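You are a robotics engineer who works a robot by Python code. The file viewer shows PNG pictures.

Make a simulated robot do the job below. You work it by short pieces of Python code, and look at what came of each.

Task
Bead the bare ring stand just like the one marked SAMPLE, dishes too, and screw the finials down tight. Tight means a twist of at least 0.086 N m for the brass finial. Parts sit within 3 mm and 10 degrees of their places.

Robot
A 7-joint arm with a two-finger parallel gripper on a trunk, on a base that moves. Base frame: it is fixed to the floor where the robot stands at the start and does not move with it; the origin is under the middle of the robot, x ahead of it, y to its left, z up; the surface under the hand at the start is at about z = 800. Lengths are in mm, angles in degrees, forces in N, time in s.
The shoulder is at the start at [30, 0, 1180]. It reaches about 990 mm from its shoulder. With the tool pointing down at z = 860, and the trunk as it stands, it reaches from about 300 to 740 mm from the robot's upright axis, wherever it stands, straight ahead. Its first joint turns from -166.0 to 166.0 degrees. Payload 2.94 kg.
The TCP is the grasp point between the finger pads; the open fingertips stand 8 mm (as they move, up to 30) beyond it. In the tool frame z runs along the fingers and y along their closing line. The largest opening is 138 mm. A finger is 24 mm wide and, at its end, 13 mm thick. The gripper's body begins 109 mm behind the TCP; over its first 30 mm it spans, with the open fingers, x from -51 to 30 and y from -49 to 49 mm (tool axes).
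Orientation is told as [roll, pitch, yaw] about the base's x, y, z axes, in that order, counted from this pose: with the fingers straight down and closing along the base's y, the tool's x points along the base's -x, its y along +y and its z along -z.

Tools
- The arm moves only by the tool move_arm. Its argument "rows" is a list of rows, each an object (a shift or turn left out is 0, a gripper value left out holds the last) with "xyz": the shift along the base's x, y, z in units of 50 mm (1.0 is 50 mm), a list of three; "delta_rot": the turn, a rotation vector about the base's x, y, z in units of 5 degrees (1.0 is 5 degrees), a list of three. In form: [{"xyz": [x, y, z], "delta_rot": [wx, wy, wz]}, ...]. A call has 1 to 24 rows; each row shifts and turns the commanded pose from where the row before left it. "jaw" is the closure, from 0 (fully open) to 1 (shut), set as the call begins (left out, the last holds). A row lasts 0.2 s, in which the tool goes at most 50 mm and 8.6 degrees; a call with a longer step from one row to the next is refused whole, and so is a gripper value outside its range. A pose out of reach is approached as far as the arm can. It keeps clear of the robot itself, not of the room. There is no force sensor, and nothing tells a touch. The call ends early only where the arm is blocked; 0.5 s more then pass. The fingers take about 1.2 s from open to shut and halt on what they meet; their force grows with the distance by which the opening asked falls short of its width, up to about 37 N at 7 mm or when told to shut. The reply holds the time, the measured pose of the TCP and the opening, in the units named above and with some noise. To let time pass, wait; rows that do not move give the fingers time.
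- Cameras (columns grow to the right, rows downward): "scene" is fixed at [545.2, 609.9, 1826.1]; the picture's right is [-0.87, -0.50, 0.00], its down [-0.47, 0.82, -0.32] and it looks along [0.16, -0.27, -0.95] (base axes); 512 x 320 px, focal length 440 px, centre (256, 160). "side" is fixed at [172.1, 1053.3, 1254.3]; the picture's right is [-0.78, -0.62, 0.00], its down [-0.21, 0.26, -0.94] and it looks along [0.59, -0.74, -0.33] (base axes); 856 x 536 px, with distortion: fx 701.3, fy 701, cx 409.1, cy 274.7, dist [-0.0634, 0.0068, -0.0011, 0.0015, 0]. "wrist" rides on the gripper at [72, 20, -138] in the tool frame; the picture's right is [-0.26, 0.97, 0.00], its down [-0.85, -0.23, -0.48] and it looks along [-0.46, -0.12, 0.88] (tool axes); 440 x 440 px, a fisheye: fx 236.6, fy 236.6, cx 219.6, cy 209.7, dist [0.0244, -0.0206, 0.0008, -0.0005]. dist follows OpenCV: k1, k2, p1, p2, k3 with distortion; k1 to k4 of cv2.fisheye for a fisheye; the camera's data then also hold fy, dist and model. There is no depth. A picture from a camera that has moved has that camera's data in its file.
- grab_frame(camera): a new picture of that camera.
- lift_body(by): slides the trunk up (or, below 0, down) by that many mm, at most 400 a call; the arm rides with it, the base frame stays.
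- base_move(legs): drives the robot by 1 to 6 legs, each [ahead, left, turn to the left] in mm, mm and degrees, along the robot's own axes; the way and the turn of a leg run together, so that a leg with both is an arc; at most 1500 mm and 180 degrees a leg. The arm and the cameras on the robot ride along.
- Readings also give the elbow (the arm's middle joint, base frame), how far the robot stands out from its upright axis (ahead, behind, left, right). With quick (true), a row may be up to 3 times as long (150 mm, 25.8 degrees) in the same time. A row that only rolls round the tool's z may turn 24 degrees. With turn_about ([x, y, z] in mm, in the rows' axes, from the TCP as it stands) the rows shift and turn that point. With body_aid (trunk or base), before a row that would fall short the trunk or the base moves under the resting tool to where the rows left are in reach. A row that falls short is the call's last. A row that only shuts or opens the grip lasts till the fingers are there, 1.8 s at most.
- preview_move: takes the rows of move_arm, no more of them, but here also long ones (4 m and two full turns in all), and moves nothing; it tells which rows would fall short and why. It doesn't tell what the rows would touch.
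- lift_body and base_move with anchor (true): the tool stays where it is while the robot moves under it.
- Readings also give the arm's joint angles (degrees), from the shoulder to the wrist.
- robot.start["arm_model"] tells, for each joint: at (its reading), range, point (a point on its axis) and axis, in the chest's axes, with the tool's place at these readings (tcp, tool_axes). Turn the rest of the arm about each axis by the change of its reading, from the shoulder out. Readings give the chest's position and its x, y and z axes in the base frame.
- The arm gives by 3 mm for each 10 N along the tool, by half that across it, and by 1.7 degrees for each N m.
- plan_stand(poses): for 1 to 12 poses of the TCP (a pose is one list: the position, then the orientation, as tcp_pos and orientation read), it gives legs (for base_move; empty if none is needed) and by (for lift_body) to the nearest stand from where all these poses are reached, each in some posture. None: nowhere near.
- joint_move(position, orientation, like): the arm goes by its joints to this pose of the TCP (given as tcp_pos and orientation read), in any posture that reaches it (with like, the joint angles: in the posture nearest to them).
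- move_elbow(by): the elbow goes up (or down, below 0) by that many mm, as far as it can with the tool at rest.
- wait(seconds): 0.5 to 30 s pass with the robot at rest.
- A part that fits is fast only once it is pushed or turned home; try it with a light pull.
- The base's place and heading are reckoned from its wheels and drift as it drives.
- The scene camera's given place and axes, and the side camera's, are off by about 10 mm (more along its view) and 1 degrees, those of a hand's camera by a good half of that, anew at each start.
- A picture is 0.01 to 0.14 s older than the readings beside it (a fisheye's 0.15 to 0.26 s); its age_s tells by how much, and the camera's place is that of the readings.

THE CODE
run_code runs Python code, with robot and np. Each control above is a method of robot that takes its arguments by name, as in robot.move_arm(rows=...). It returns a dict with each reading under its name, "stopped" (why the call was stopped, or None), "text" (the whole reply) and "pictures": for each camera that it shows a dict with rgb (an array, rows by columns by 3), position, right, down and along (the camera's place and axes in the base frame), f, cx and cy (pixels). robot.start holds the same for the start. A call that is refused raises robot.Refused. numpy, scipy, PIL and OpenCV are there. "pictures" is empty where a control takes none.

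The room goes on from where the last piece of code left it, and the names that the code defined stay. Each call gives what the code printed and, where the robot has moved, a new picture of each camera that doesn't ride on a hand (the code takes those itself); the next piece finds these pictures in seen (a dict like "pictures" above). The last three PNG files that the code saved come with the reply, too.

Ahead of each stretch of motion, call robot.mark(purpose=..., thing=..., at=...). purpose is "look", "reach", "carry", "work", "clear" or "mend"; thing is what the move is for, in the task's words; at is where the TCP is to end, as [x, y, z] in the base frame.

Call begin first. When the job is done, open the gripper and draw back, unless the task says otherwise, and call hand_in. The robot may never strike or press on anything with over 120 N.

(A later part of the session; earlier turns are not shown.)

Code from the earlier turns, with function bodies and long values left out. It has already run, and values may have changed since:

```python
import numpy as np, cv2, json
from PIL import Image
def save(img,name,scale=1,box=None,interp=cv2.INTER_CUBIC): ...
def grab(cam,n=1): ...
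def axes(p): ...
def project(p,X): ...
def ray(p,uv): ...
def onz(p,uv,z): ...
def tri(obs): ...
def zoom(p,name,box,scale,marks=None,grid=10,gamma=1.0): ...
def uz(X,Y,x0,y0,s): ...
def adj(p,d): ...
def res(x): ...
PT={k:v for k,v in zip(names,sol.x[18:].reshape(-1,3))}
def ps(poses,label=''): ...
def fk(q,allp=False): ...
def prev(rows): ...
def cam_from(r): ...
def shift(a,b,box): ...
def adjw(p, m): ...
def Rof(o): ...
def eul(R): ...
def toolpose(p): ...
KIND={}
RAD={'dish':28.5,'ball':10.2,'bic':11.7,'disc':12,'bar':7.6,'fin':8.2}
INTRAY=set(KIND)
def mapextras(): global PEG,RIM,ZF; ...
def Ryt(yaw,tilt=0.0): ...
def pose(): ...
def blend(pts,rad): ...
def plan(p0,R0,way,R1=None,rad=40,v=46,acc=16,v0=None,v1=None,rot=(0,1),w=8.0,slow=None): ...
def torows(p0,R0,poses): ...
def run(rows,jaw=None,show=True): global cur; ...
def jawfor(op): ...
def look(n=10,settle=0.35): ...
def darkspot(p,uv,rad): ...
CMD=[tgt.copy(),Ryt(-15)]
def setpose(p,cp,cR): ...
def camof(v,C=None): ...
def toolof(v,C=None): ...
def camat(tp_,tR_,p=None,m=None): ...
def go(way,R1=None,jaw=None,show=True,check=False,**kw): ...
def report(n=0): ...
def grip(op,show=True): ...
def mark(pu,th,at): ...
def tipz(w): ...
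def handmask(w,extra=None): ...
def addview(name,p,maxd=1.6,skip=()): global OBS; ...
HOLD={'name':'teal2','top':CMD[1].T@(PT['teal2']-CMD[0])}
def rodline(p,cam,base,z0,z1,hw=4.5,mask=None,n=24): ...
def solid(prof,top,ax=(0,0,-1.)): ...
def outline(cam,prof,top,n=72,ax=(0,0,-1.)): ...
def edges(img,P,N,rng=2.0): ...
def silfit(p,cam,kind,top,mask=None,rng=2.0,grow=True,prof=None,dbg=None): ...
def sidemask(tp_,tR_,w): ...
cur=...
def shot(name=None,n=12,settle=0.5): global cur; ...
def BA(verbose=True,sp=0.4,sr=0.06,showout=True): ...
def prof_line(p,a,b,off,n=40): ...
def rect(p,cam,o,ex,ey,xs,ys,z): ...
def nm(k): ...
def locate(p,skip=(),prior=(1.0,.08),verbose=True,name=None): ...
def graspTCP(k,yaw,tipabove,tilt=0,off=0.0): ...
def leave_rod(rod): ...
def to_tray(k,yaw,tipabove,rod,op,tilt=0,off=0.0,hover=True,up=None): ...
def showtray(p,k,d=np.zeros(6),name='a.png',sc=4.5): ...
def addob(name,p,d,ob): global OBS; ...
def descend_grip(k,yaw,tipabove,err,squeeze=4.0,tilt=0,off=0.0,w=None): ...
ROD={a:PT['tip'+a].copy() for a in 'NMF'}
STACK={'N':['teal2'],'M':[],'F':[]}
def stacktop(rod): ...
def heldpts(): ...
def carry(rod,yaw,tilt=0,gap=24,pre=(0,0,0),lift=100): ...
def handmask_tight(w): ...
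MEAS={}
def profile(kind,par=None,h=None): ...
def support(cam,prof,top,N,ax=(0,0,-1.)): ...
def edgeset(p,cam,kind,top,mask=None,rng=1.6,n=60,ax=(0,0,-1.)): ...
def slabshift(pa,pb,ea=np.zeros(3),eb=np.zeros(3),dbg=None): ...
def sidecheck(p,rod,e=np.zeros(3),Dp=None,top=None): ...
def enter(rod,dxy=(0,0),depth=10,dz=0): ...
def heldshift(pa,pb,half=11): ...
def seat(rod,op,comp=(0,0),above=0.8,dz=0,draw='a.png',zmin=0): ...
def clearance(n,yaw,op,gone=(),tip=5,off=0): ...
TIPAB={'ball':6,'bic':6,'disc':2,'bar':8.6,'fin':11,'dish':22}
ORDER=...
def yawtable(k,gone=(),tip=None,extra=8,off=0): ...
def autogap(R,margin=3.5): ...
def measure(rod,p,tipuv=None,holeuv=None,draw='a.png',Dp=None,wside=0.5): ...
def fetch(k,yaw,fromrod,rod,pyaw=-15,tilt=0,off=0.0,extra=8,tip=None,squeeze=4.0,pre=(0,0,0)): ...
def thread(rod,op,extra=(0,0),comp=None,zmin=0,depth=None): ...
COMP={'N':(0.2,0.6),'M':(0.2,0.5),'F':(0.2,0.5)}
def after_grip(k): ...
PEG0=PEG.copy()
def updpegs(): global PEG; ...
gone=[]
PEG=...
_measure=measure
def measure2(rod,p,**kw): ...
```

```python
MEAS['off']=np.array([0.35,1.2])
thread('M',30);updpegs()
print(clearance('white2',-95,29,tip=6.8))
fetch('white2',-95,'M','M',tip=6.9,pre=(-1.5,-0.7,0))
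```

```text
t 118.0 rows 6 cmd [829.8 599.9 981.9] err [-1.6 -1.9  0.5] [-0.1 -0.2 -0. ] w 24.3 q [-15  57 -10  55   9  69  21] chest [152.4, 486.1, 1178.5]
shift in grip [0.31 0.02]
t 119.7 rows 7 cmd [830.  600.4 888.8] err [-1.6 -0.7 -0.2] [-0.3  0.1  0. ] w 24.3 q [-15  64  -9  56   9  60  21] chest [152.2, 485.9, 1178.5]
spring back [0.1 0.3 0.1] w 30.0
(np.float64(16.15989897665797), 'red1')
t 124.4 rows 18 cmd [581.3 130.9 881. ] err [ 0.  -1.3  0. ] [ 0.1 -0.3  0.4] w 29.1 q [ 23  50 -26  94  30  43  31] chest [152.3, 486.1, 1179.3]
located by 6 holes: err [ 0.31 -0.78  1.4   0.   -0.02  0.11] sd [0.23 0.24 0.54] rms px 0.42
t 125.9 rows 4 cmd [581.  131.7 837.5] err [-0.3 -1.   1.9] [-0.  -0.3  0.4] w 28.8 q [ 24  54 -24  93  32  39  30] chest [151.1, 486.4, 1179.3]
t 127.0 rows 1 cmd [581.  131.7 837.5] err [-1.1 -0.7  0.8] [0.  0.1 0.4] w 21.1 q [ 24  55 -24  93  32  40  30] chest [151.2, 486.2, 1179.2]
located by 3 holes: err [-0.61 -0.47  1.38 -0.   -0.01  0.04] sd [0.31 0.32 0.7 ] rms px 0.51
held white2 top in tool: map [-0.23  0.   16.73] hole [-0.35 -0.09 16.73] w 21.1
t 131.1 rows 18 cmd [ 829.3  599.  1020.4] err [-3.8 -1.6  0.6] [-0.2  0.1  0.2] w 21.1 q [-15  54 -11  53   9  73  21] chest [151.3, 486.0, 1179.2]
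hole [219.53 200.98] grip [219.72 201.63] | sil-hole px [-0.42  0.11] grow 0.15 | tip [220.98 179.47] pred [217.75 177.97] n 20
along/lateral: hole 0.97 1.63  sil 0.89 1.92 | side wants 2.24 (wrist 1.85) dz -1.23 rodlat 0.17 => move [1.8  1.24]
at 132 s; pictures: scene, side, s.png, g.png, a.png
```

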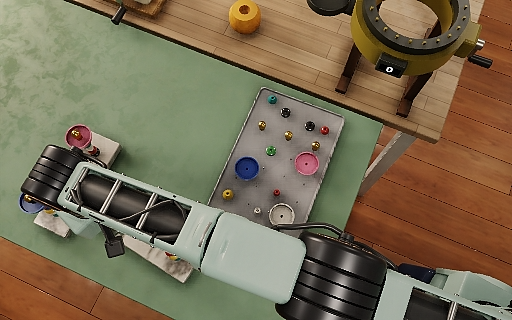

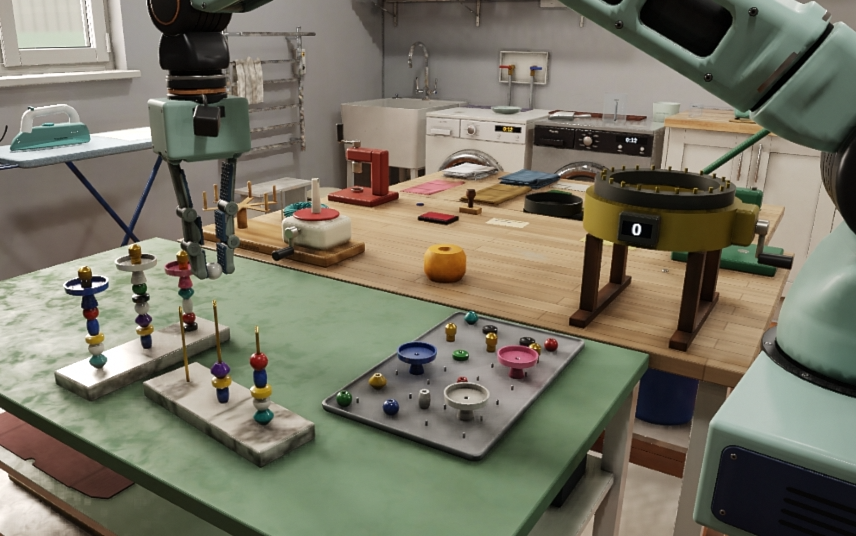

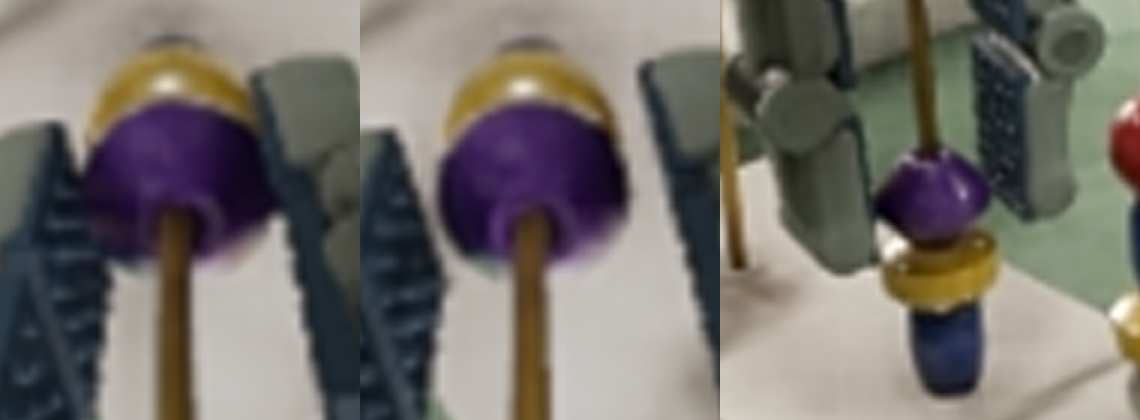

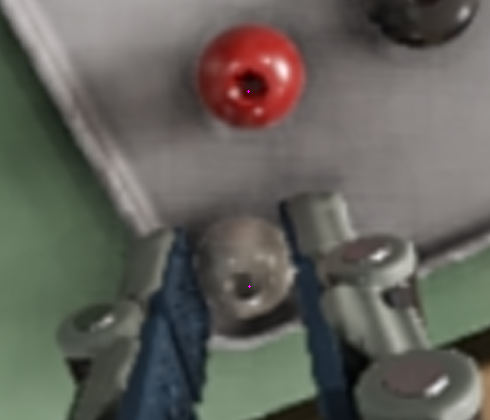

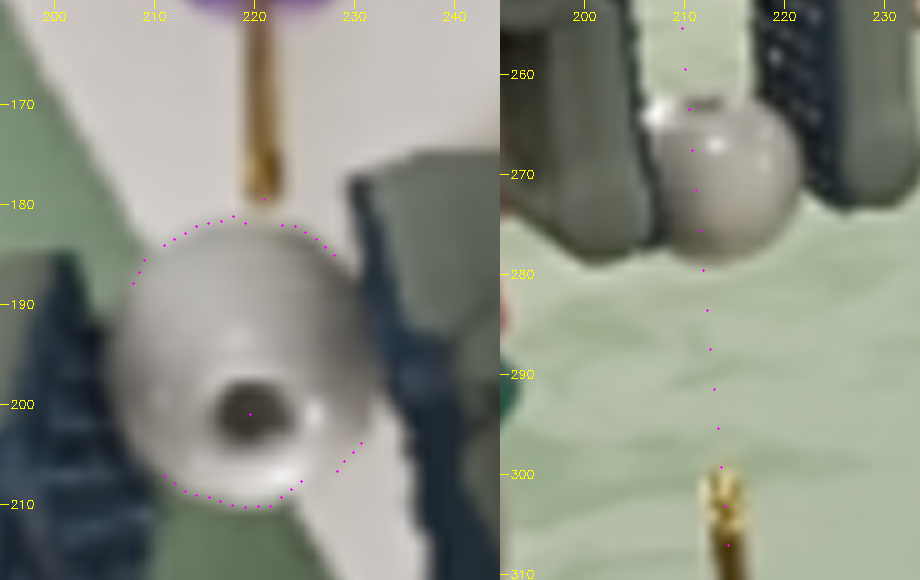

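```python
def near(rod,gap=7):
    top,bot=heldpts();z=ROD[rod][2]+gap-(CMD[1]@bot)[2]-MEAS['dz'];t=np.r_[CMD[0][:2]+MEAS['off'],z]
    go([t+[0,0,(CMD[0][2]-z)*.45],t],rad=6,v=12,acc=8)
    H2=shot('h2_'+HOLD['name']);s,cc=slabshift(MEAS['H'],H2);sc_=sidecheck(H2,rod)
    print('slab says arm off by',s.round(2),round(cc,3),'| side wants %.2f dz %.2f'%(-sc_[0],sc_[1]))
    MEAS['H']=H2;MEAS['off']=-s*.7
    return s,sc_
s,sc_=near('M')
if np.abs(s).max()<1.0 and abs(sc_[0])<1.0:
    thread('M',32);updpegs()
    fetch('black1',-15,'M','M',pre=(-1.8,-0.9,0))
```

```text
t 132.5 rows 3 cmd [ 831.1  600.3 1000.3] err [-1.  -2.4  1.3] [-0.2  0.1  0.2] w 21.1 q [-15  56 -10  53   9  71  21] chest [151.5, 486.1, 1179.2]
slab says arm off by [ 0.39 -0.17] 0.992 | side wants 0.07 dz -1.03
t 134.2 rows 4 cmd [830.8 600.4 983.3] err [-1.3 -1.5  1.9] [-0.2  0.1  0.2] w 21.1 q [-15  57 -10  54   9  70  21] chest [151.2, 486.0, 1179.2]
shift in grip [-0.13 -0.09]
t 135.8 rows 6 cmd [831.  600.8 910.6] err [-2.  -0.8 -0.2] [-0.3  0.2  0.2] w 20.7 q [-15  63 -10  56   9  63  21] chest [151.1, 485.9, 1179.2]
spring back [0.7 0.9 0.2] w 32.0
t 139.9 rows 16 cmd [701.8 171.2 881. ] err [-0.6 -0.9  1.9] [-0.1  0.1  0.1] w 32.0 q [ 25  57 -10  74  11  51 -23] chest [151.4, 486.0, 1179.6]
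located by 7 holes: err [-2.17 -1.01  1.17  0.02  0.03  0.02] sd [0.2  0.19 0.41] rms px 0.29
t 141.5 rows 4 cmd [704.  172.2 833.6] err [-1.1 -1.3  1.7] [-0.1  0.1  0.1] w 32.0 q [ 25  62 -10  72  12  47 -23] chest [151.3, 486.1, 1179.7]
t 142.3 rows 1 cmd [704.  172.2 833.6] err [-1.6 -0.9  1.3] [-0.1  0.   0.1] w 24.9 q [ 25  62 -10  72  12  47 -23] chest [151.2, 486.2, 1179.6]
located by 3 holes: err [-2.27 -0.92  1.31 -0.    0.02  0.01] sd [0.2  0.18 0.34] rms px 0.16
held black1 top in tool: map [-0.13  0.   21.03] hole [-0.23  0.06 21.03] w 24.9
t 146.1 rows 17 cmd [ 829.7  599.2 1027.3] err [-0.6 -1.  -1.7] [-0.1  0.   0.1] w 24.9 q [-15  54 -11  52   9  74  21] chest [151.5, 486.1, 1179.2]
hole [218.95 200.09] grip [219.64 198.88] | sil-hole px [ 0.27 -1.18] grow 0.03 | tip [219.51 176.32] pred [217.36 174.82] n 20
along/lateral: hole -0.62 0.78  sil 0.33 0.59 | side wants 1.09 (wrist 0.67) dz -0.59 rodlat 0.17 => move [0.34 0.84]
at 147 s; pictures: scene, side, s.png, g.png, a.png
```

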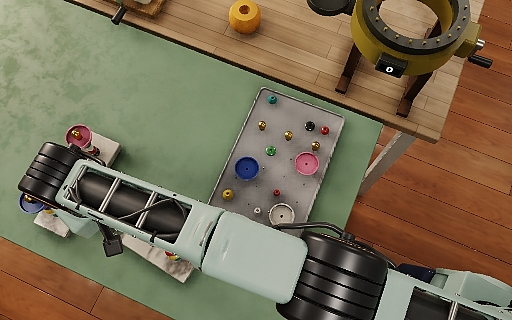

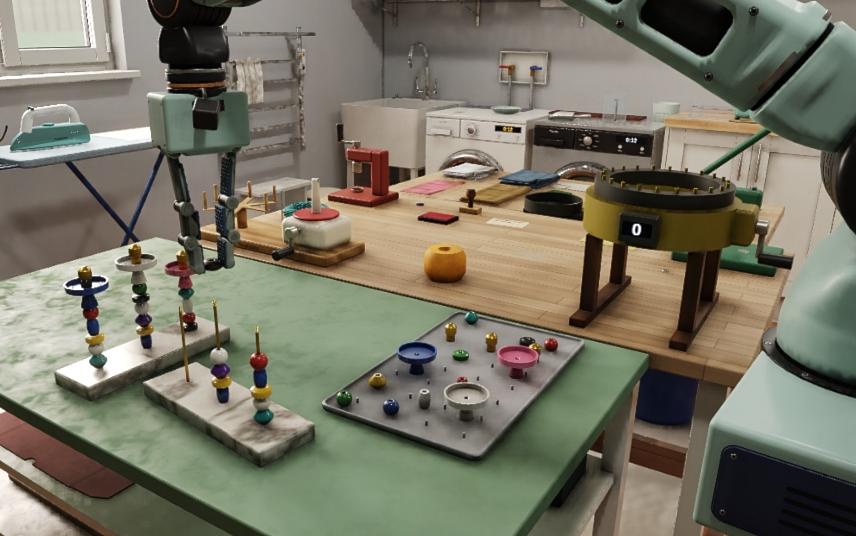

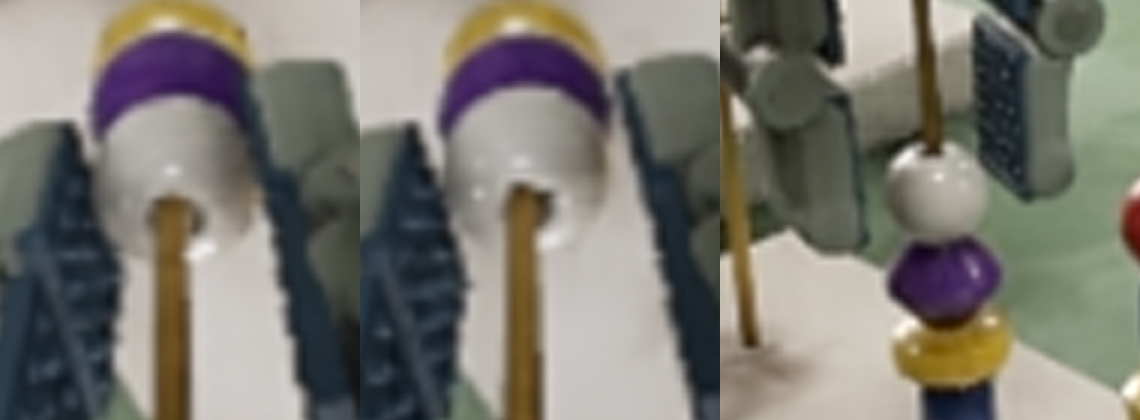

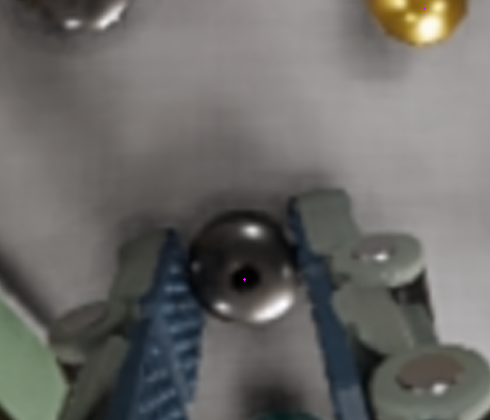

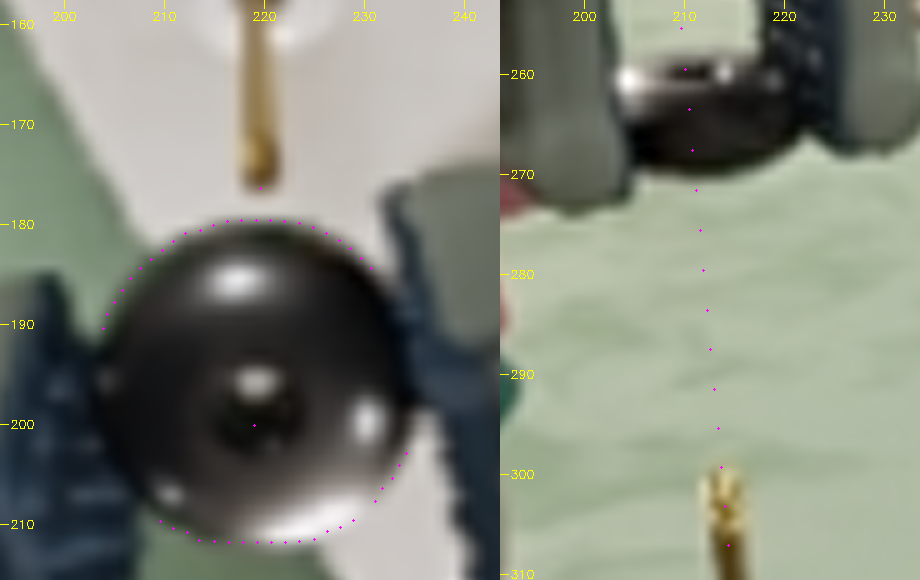

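```python
COMP['M']=(0.1,0.25)
MEAS['off']=np.array([0.62,0.45])
thread('M',29.5);updpegs()
CMD[0]=CMD[0]+[-2.1,-1.1,0.2]
fetch('green',60,'M','M',tip=6.8)
```

```text
t 148.3 rows 6 cmd [830.3 599.6 978.8] err [-1.1 -1.4 -0.6] [-0.1  0.   0.1] w 24.9 q [-15  57 -10  55   9  68  20] chest [151.5, 486.1, 1179.2]
shift in grip [0.   0.08]
t 149.8 rows 5 cmd [830.4 599.8 924.3] err [-2.1 -1.2  0.7] [-0.1  0.   0.1] w 24.9 q [-15  61 -10  57  10  63  20] chest [151.4, 486.1, 1179.2]
spring back [0. 0. 0.] w 29.6
t 154.0 rows 15 cmd [724.6 486.9 881. ] err [ 0.5  0.2 -0.1] [-0.2 -0.1  0.2] w 29.6 q [  3  48   4  92  -5  40 -56] chest [151.3, 486.1, 1179.5]
located by 5 holes: err [-0.59 -2.04  0.77 -0.02  0.01  0.04] sd [0.22 0.21 0.56] rms px 0.28
t 155.6 rows 4 cmd [725.2 489.  837.9] err [0.8 0.5 0.8] [-0.1 -0.   0.2] w 29.6 q [  2  53   4  90  -6  37 -56] chest [150.9, 486.0, 1179.6]
t 157.0 rows 1 cmd [725.2 489.  837.9] err [0.7 0.7 0.4] [-0.  -0.1  0.2] w 20.8 q [  2  53   4  90  -6  37 -56] chest [151.1, 486.1, 1179.4]
located by 4 holes: err [-0.23 -1.36  1.94 -0.    0.01  0.03] sd [0.17 0.15 0.4 ] rms px 0.21
held green top in tool: map [ 0.76  0.   17.64] hole [ 1.22 -0.61 17.64] w 20.8
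t 160.5 rows 15 cmd [ 829.   598.  1022.3] err [ 1.8  0.3 -0.9] [ 0.2 -0.1  0.4] w 20.8 q [-15  55 -11  52   9  74  20] chest [151.4, 486.0, 1179.5]
hole [218.86 199.94] grip [219.25 199.5 ] | sil-hole px [0.2  0.11] grow -0.11 | tip [218.81 176.38] pred [218.9  176.58] n 20
along/lateral: hole -0.53 0.21  sil -0.62 0.06 | side wants 0.68 (wrist 0.07) dz -0.12 rodlat 0.17 => move [-0.26  0.64]
at 161 s; pictures: scene, side, s.png, g.png, a.png
```

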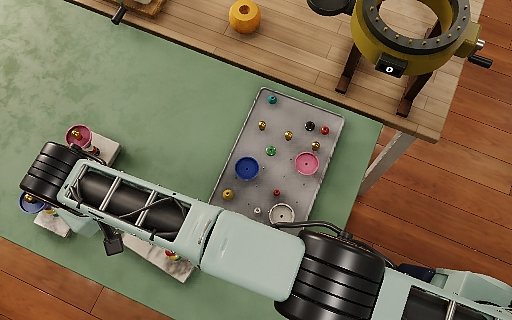

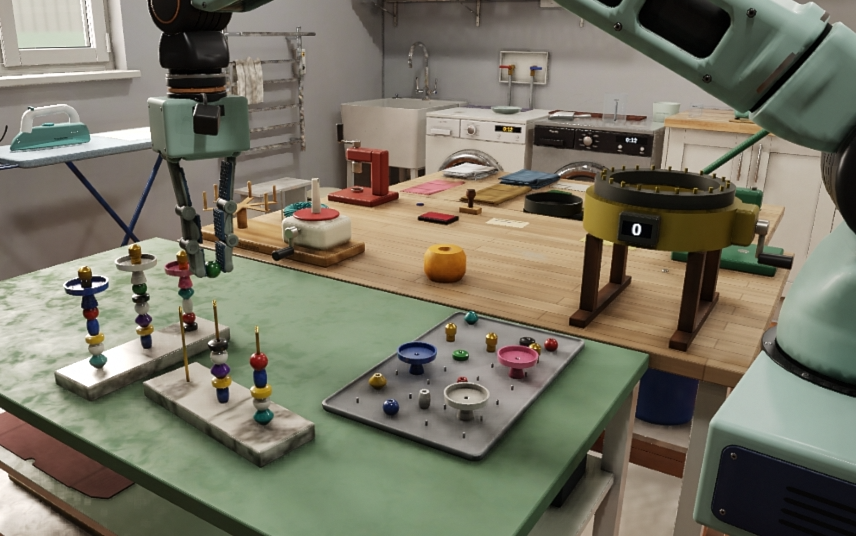

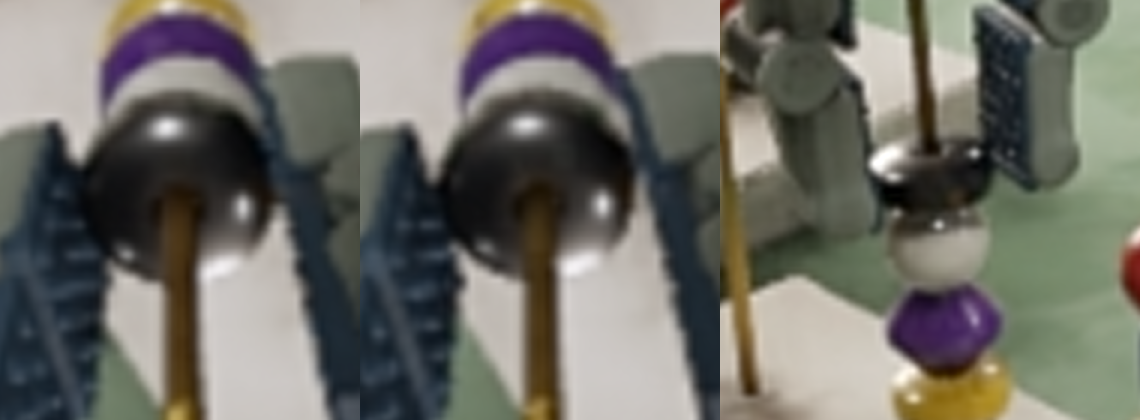

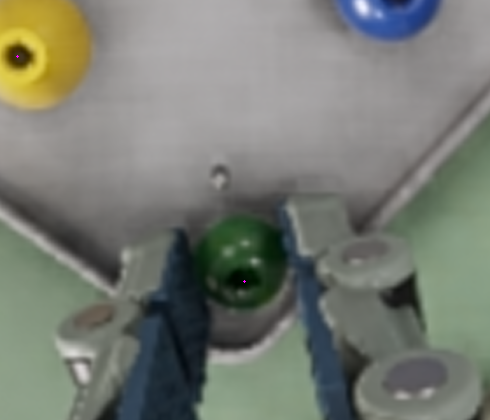

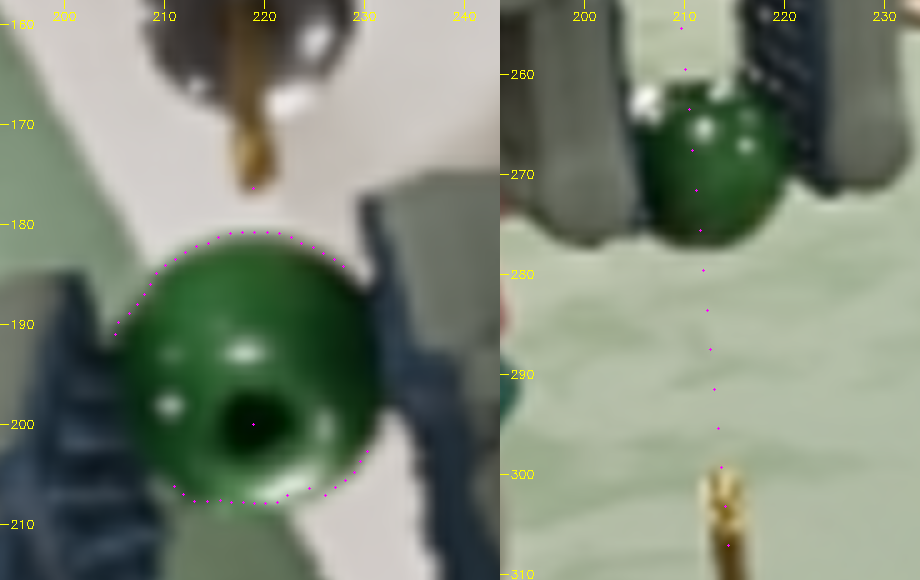

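```python
MEAS['off']=np.array([-0.3,0.5])
thread('M',32);updpegs()
fetch('black2',-15,'M','F',tilt=9,off=2.5,tip=2.0)
```

```text
t 162.4 rows 5 cmd [828.7 598.5 983.3] err [ 1.4 -0.2 -0. ] [0.2 0.  0.4] w 20.8 q [-15  57 -10  55   9  69  20] chest [151.4, 486.1, 1179.5]
shift in grip [-0.11  0.06]
t 163.6 rows 5 cmd [828.8 598.6 938.9] err [-0.2  0.1  0.9] [ 0.2 -0.1  0.4] w 20.8 q [-15  60 -10  56  10  64  20] chest [151.2, 486.1, 1179.5]
spring back [ 1.2 -0.2 -1.8] w 32.1
t 167.7 rows 16 cmd [630.4 175.1 881. ] err [ 1.8 -1.2  0.7] [0.1 0.3 0.4] w 32.1 q [ 32  44  -5 100  14  28 -33] chest [151.4, 486.0, 1179.6]
located by 5 holes: err [-0.45 -0.37  0.59 -0.03  0.01  0.2 ] sd [0.27 0.2  0.42] rms px 0.25
t 169.3 rows 4 cmd [630.9 175.4 834.9] err [0.7 0.3 0.9] [0.1 0.4 0.3] w 32.1 q [ 33  50  -4  99  15  24 -34] chest [151.1, 486.2, 1179.7]
t 170.1 rows 1 cmd [630.9 175.4 834.9] err [1.1 0.7 0.8] [-0.1  0.1  0.3] w 24.9 q [ 33  50  -4  99  15  24 -34] chest [151.2, 486.3, 1179.6]
located by 3 holes: err [ 0.26 -0.27  1.58 -0.01  0.03  0.02] sd [0.24 0.19 0.42] rms px 0.35
held black2 top in tool: map [ 2.4   0.   22.52] hole [ 2.32 -0.19 22.54] w 24.9
t 174.2 rows 18 cmd [906.7 595.4 987. ] err [ 1.1 -0.3 -1. ] [ 0.  -0.2  0.2] w 24.9 q [-14  68 -13  34   9  71  22] chest [151.4, 486.0, 1178.9]
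hole [217.64 195.3 ] grip [218.73 194.94] | sil-hole px [ 0.65 -0.49] grow -0.09 | tip [217.59 171.58] pred [216.8  171.44] n 17
along/lateral: hole -0.04 1.47  sil 0.34 0.97 | side wants 1.06 (wrist 1.23) dz -0.29 rodlat 0.22 => move [0.62 0.96]
at 175 s; pictures: scene, side, s.png, g.png, a.png
```

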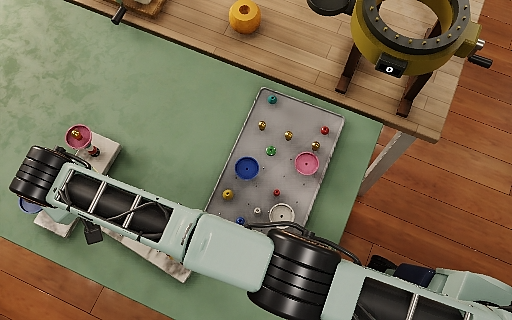

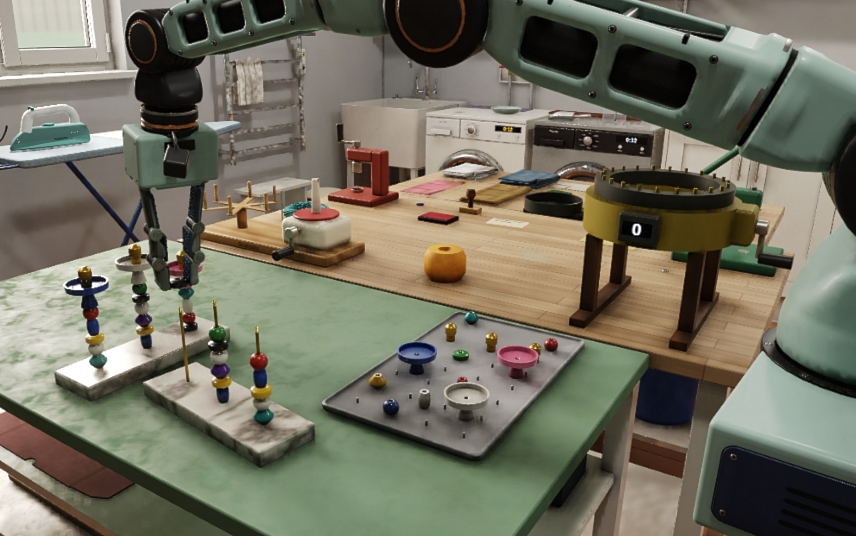

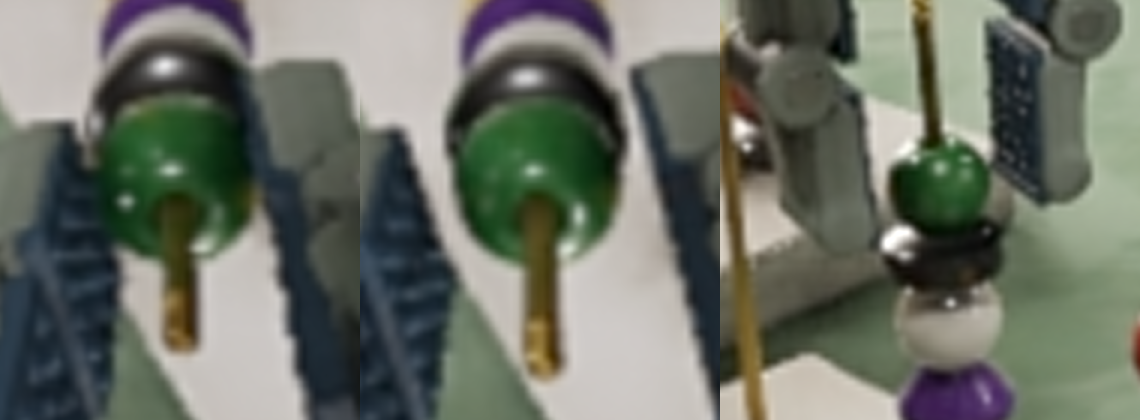

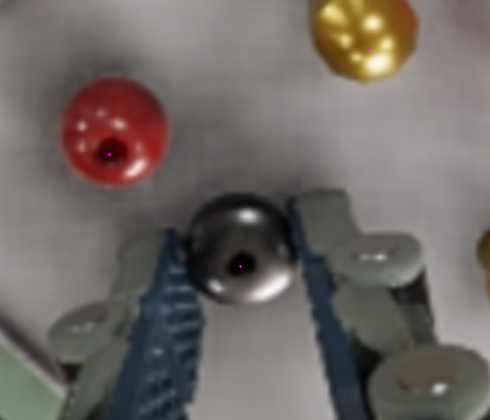

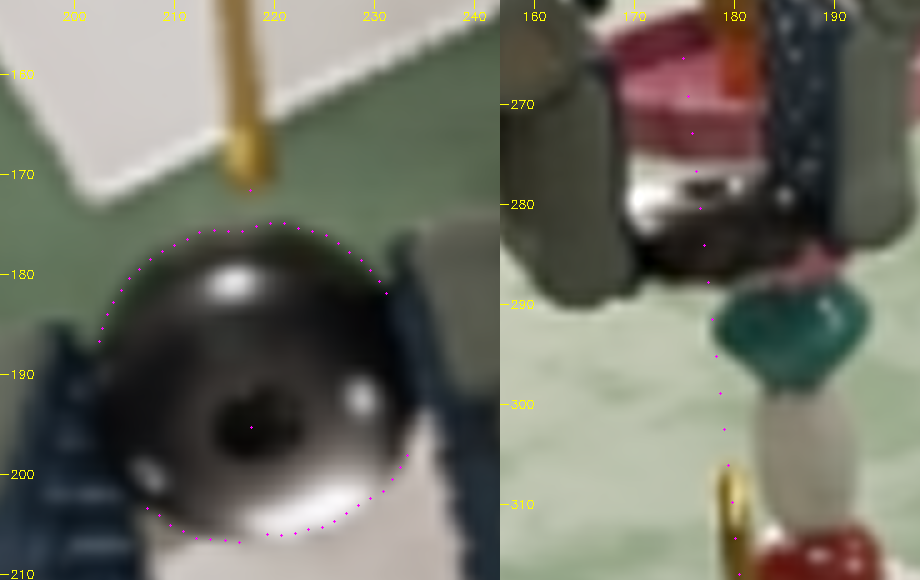

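```python
COMP['F']=(0.1,0.25)
MEAS['off']=np.array([0.7,0.85])
thread('F',29.5);updpegs()
fetch('red1',-18,'F','F',tilt=9,off=1.0,tip=3.5,pre=(-.3,-.5,0))
```

```text
t 176.0 rows 5 cmd [907.4 596.3 950.2] err [ 0.7 -0.8 -0.9] [ 0.1 -0.1  0.2] w 24.9 q [-14  70 -12  36   9  67  22] chest [151.5, 486.1, 1178.9]
shift in grip [0.3  0.33]
t 177.8 rows 7 cmd [907.5 596.6 853.1] err [ 0.9 -0.4  0.2] [ 0.  -0.2  0.2] w 24.9 q [-14  78 -12  34   9  60  23] chest [151.4, 486.0, 1178.9]
spring back [ 0.1  0.  -0.2] w 29.8
t 182.5 rows 18 cmd [591.7 169.4 881. ] err [ 1.2 -0.5 -0.3] [-0.1  0.1  0.2] w 29.8 q [ 35  42  -4 106  15  24 -34] chest [151.3, 486.0, 1179.0]
located by 3 holes: err [ 0.65 -0.11 -0.46 -0.02  0.01  0.04] sd [0.36 0.25 0.6 ] rms px 0.35
t 184.0 rows 4 cmd [591.1 169.5 837. ] err [ 0.5 -0.  -0.3] [-0.1  0.1  0.2] w 29.8 q [ 37  47  -3 106  15  20 -35] chest [151.5, 486.0, 1179.0]
t 184.8 rows 1 cmd [591.1 169.5 837. ] err [ 0.3  0.1 -0.3] [-0.1  0.1  0.2] w 21.3 q [ 37  47  -3 106  15  20 -35] chest [151.4, 486.1, 1178.9]
located by 1 holes: err [ 0.06 -0.73 -0.24 -0.    0.   -0.  ] sd [0.58 0.46 0.84] rms px 0.04
held red1 top in tool: map [-0.92  0.   14.86] hole [-0.64  0.11 14.82] w 21.3
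t 188.9 rows 18 cmd [905.1 596.4 978.2] err [ 0.5 -0.6 -0.4] [ 0.2 -0.1  0.2] w 21.3 q [-14  67 -11  36   7  69  23] chest [151.4, 486.0, 1179.0]
hole [219.41 202.92] grip [219.93 203.43] | sil-hole px [-0.11  0.72] grow -0.34 | tip [218.39 178.39] pred [217.11 178.59] n 16
along/lateral: hole 0.32 0.82  sil -0.29 0.94 | side wants 0.41 (wrist 0.88) dz -0.92 rodlat 0.22 => move [0.27 0.59]
at 189 s; pictures: scene, side, s.png, g.png, a.png
```

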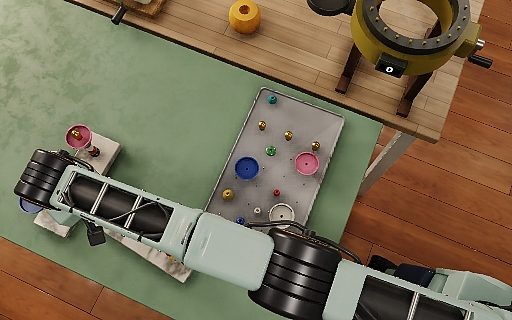

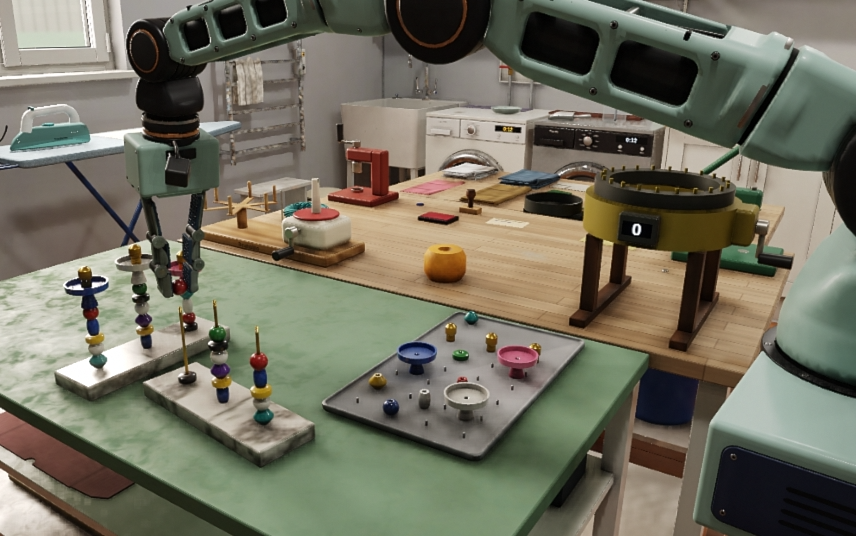

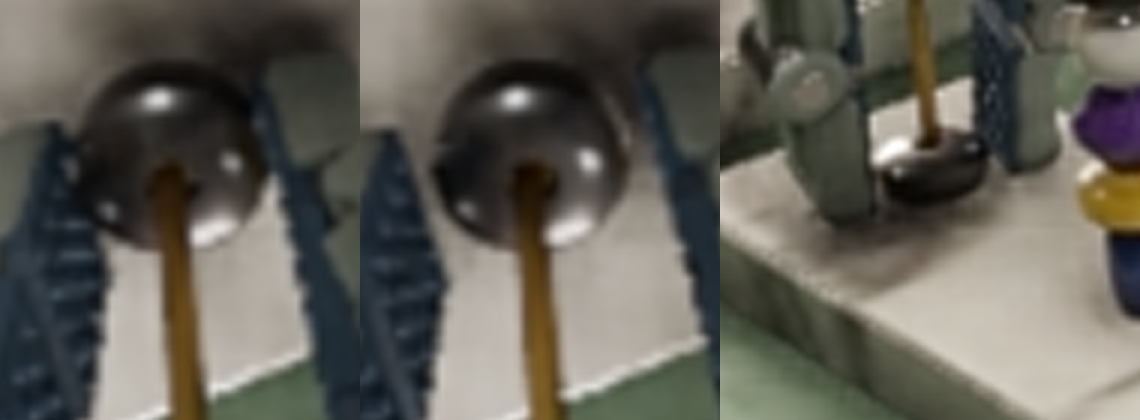

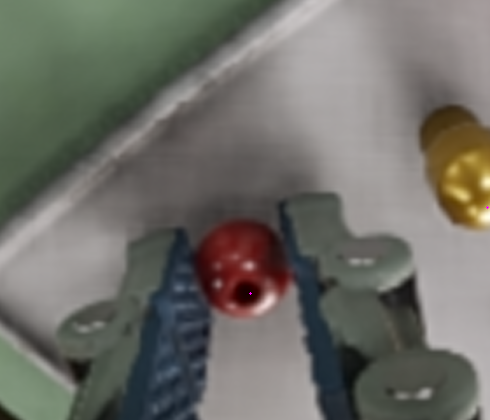

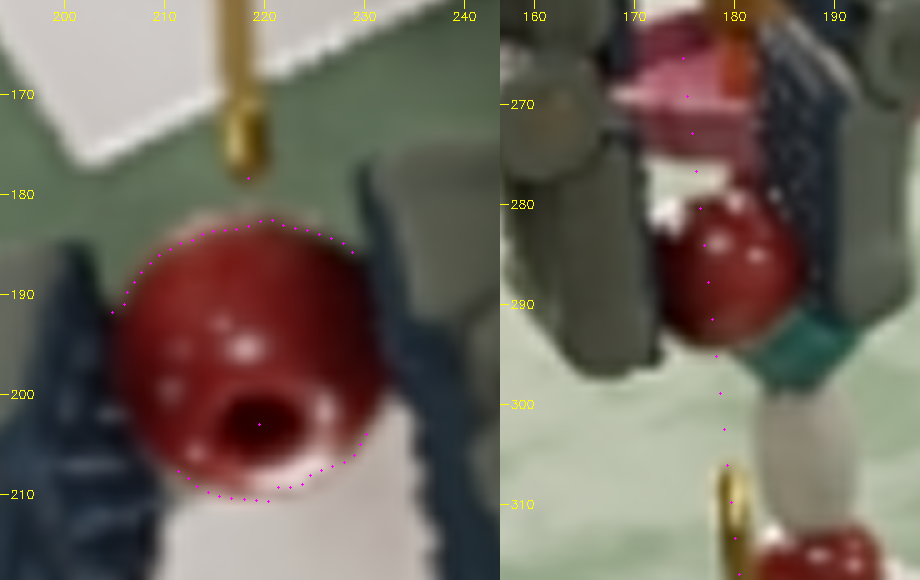

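```python
MEAS['off']=np.array([0.6,0.73])
thread('F',27);updpegs()
fetch('wbar',15,'F','F',tilt=9,tip=6.5,extra=10,pre=(-.6,-.9,0))
```

```text
t 190.8 rows 5 cmd [905.7 597.2 950.9] err [ 0.3 -0.8 -0.4] [ 0.1 -0.1  0.2] w 21.3 q [-14  69 -10  37   7  66  23] chest [151.3, 486.1, 1178.9]
shift in grip [-0.05  0.07]
t 192.3 rows 6 cmd [905.8 597.4 863.8] err [ 0.1 -0.8  0.5] [ 0.1 -0.2  0.2] w 21.3 q [-14  76 -10  36   7  59  23] chest [151.1, 486.0, 1179.0]
spring back [ 1.6  0.8 -2.7] w 26.9
t 196.2 rows 13 cmd [637.6 424.8 881. ] err [ 0.9 -0.4 -1. ] [ 0.1  0.1 -0.1] w 24.2 q [ 12  36   3 118   7  18 -32] chest [150.7, 486.8, 1178.8]
located by 6 holes: err [-0.86 -1.88 -0.07  0.    0.02 -0.04] sd [0.28 0.2  0.44] rms px 0.21
t 197.9 rows 4 cmd [638.4 426.7 839.2] err [ 1.3 -1.1 -2. ] [ 0.1  0.1 -0.1] w 24.2 q [ 12  42   4 117   7  13 -32] chest [150.6, 486.7, 1178.8]
t 198.7 rows 1 cmd [638.4 426.7 839.2] err [ 1.4 -1.2 -2.1] [-0.1  0.2  0.4] w 15.9 q [ 13  42   4 117   6  13 -32] chest [150.7, 486.8, 1178.7]
located by 1 holes: err [-0.1  -1.84  0.3  -0.    0.    0.  ] sd [0.56 0.44 0.91] rms px 0.06
held wbar top in tool: map [-1.22  0.   11.95] hole [-1.07 -0.33 11.93] w 15.9
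t 202.0 rows 14 cmd [905.5 596.8 979. ] err [ 1.9 -1.3 -1.7] [0.1 0.3 0.3] w 15.9 q [-14  68 -11  34   7  70  22] chest [150.8, 486.8, 1178.8]
hole [219.96 205.33] grip [220.1  205.77] | sil-hole px [-0.29  0.36] grow 0.10 | tip [218.26 180.02] pred [216.43 177.75] n 16
along/lateral: hole 2.54 0.38  sil 2.25 0.60 | side wants 1.10 (wrist 0.75) dz -0.40 rodlat 0.21 => move [ 2.46 -0.47]
at 202 s; pictures: scene, side, s.png, g.png, a.png
```

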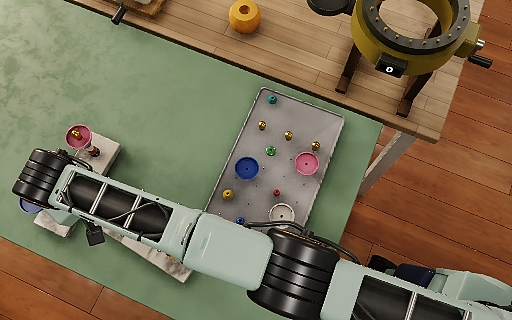

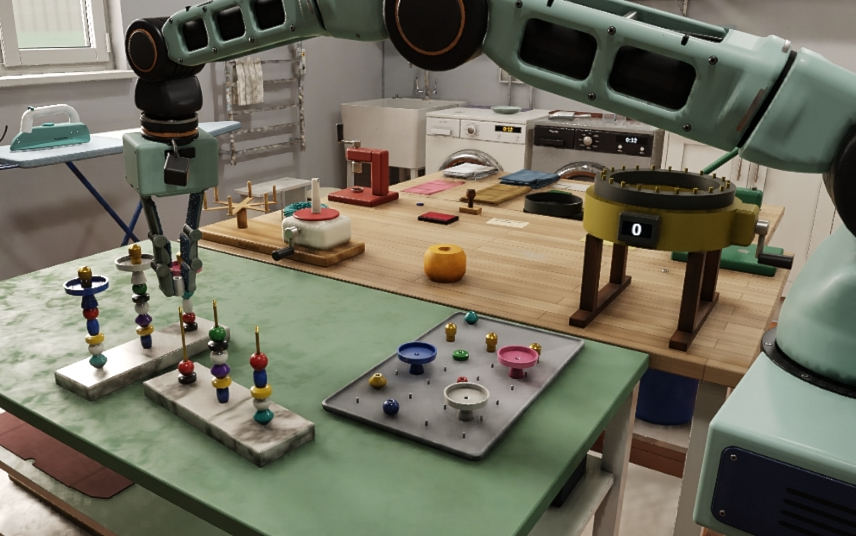

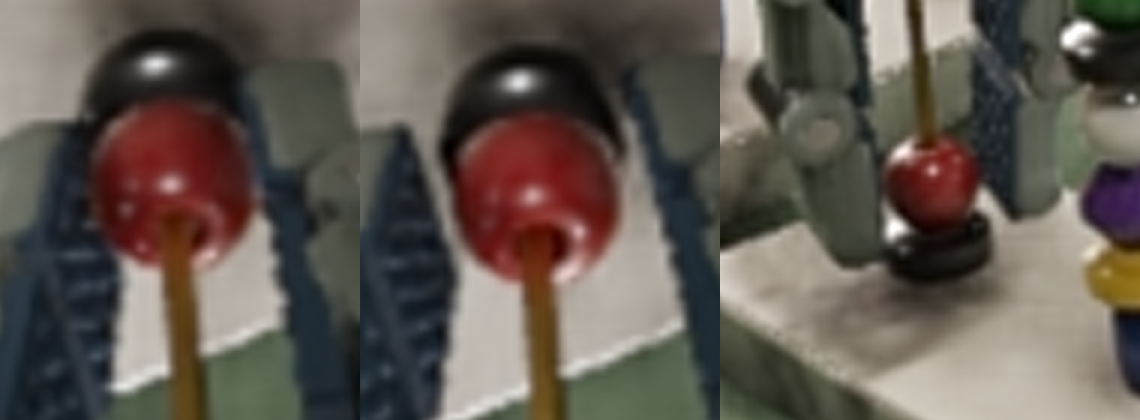

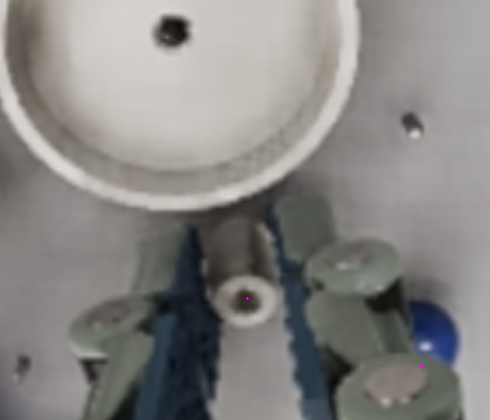

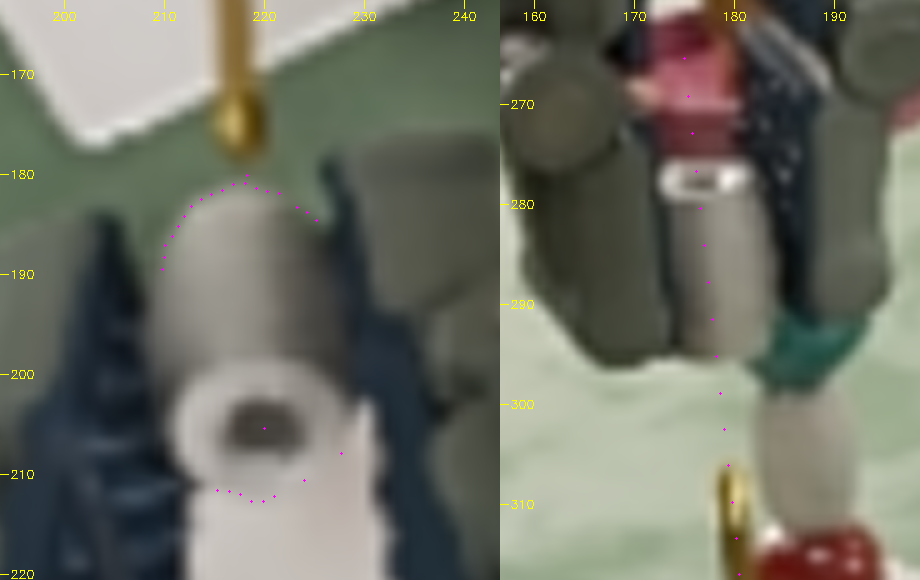

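```python
measure('F',MEAS['H'],tipuv=np.array([217.95,178.3]),draw=None,Dp=MEAS['Dp'])
def seat(rod,op,comp=(0,0),above=1.5,dz=0,draw='a.png',zmin=0):
    top,bot=heldpts();k=HOLD['name'];z=max(stacktop(rod)+above-(CMD[1]@bot)[2]-dz,zmin)
    go([np.r_[CMD[0][:2]+comp,z]],v=32,acc=8,v0=4,v1=2)
    e0=np.array(cur['tcp_pos']);A=shot('s_'+k,6,0)
    mark('clear',nm(k),CMD[0]);grip(op,show=False);print('spring back',(np.array(cur['tcp_pos'])-e0).round(1),'w',cur['width'])
    B=shot('r_'+k,6,0);STACK[rod].append(k)
    if draw:
        Dp=grab('side',3);u=project(camof('D'),np.r_[ROD[rod][:2],stacktop(rod)])[0].round().astype(int)
        Image.fromarray(np.hstack([zoom(A,None,(190,165,250,235),4,gamma=.8,grid=0),zoom(B,None,(190,165,250,235),4,gamma=.8,grid=0),zoom(Dp,None,(u[0]-35,u[1]-25,u[0]+35,u[1]+45),4,gamma=.8,grid=0)])).save(draw)
def fetch(k,yaw,fromrod,rod,pyaw=-15,tilt=0,off=0.0,extra=8,tip=None,squeeze=4.0,pre=(0,0,0)):
    kd=KIND[k];tip=TIPAB[kd] if tip is None else tip
    to_tray(k,yaw,tip,fromrod,2*RAD[kd]+extra,tilt=tilt,off=off)
    P=shot('p_'+k);d,ob=locate(P,name='p_'+k);assert k in [o[0] for o in ob] and np.abs(d[:3]).max()<3
    G,d=descend_grip(k,yaw,tip,d*np.array([1,1,.7,1,1,1]),squeeze,tilt,off)
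    showtray(G,k,d,'g.png',2.5)
    assert abs(cur['width']-2*RAD[kd])<2
    carry(rod,pyaw,tilt,gap=autogap(Ryt(pyaw,tilt),4.5),pre=pre)
    H=shot('h_'+k,14);return measure(rod,H)
assert np.abs(MEAS['off']).max()<1.5
COMP['F']=(-0.3,0.1)
thread('F',32);updpegs()
fetch('teal1',-20,'F','F',tilt=9,tip=4.5,pre=(-.8,-.9,0))
```

```text
hole [219.96 205.33] grip [220.1  205.77] | sil-hole px [-0.29  0.36] grow 0.10 | tip [217.95 178.3 ] pred [216.43 177.75] n 16
along/lateral: hole 0.87 0.22  sil 0.59 0.44 | side wants 1.10 (wrist 0.41) dz -0.40 rodlat 0.21 => move [0.99 0.27]
t 203.8 rows 4 cmd [906.5 597.1 953.3] err [ 0.6 -0.6 -0.7] [0.1 0.2 0.2] w 15.9 q [-14  70 -11  35   7  68  22] chest [150.7, 486.9, 1178.7]
shift in grip [-0.17 -0.05]
t 205.4 rows 6 cmd [906.3 597.2 885.2] err [ 0.7 -1.1 -1.2] [0.1 0.2 0.3] w 15.9 q [-14  75 -11  36   7  62  23] chest [150.7, 486.8, 1178.7]
spring back [ 0.1 -0.4 -0.1] w 32.1
t 209.6 rows 16 cmd [743.4 158.5 881. ] err [ 0.6 -1.4 -0.9] [-0.2  0.2  0.4] w 32.1 q [ 26  57  -8  73  12  42 -19] chest [150.8, 486.7, 1178.8]
located by 2 holes: err [-0.61 -1.15 -0.29 -0.02 -0.    0.06] sd [0.33 0.34 0.62] rms px 0.28
t 211.2 rows 4 cmd [744.  159.7 838. ] err [0.3 0.1 0.6] [-0.3  0.1  0.4] w 31.3 q [ 26  61  -7  72  12  38 -19] chest [150.5, 486.9, 1178.8]
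t 212.0 rows 1 cmd [744.  159.7 838. ] err [ 0.2  0.  -1.3] [-0.3  0.1  0.4] w 24.2 q [ 26  61  -7  72  12  38 -19] chest [150.7, 486.8, 1178.8]
held teal1 top in tool: map [-1.51  0.   14.23] hole [-1.27  0.25 14.19] w 24.2
t 215.9 rows 17 cmd [905.1 597.  980.5] err [ 1.9 -1.  -0.5] [ 0.  -0.   0.1] w 24.2 q [-13  68 -10  34   6  70  23] chest [150.7, 486.7, 1178.8]
hole [219.95 204.55] grip [220.16 204.59] | sil-hole px [0.33 0.17] grow 0.40 | tip [217.91 177.79] pred [216.45 177.5 ] n 9
along/lateral: hole 0.11 0.18  sil -0.06 -0.04 | side wants -0.64 (wrist 0.08) dz -0.85 rodlat 0.21 => move [-0.14 -0.25]
at 216 s; pictures: scene, side, s.png, g.png, a.png
```

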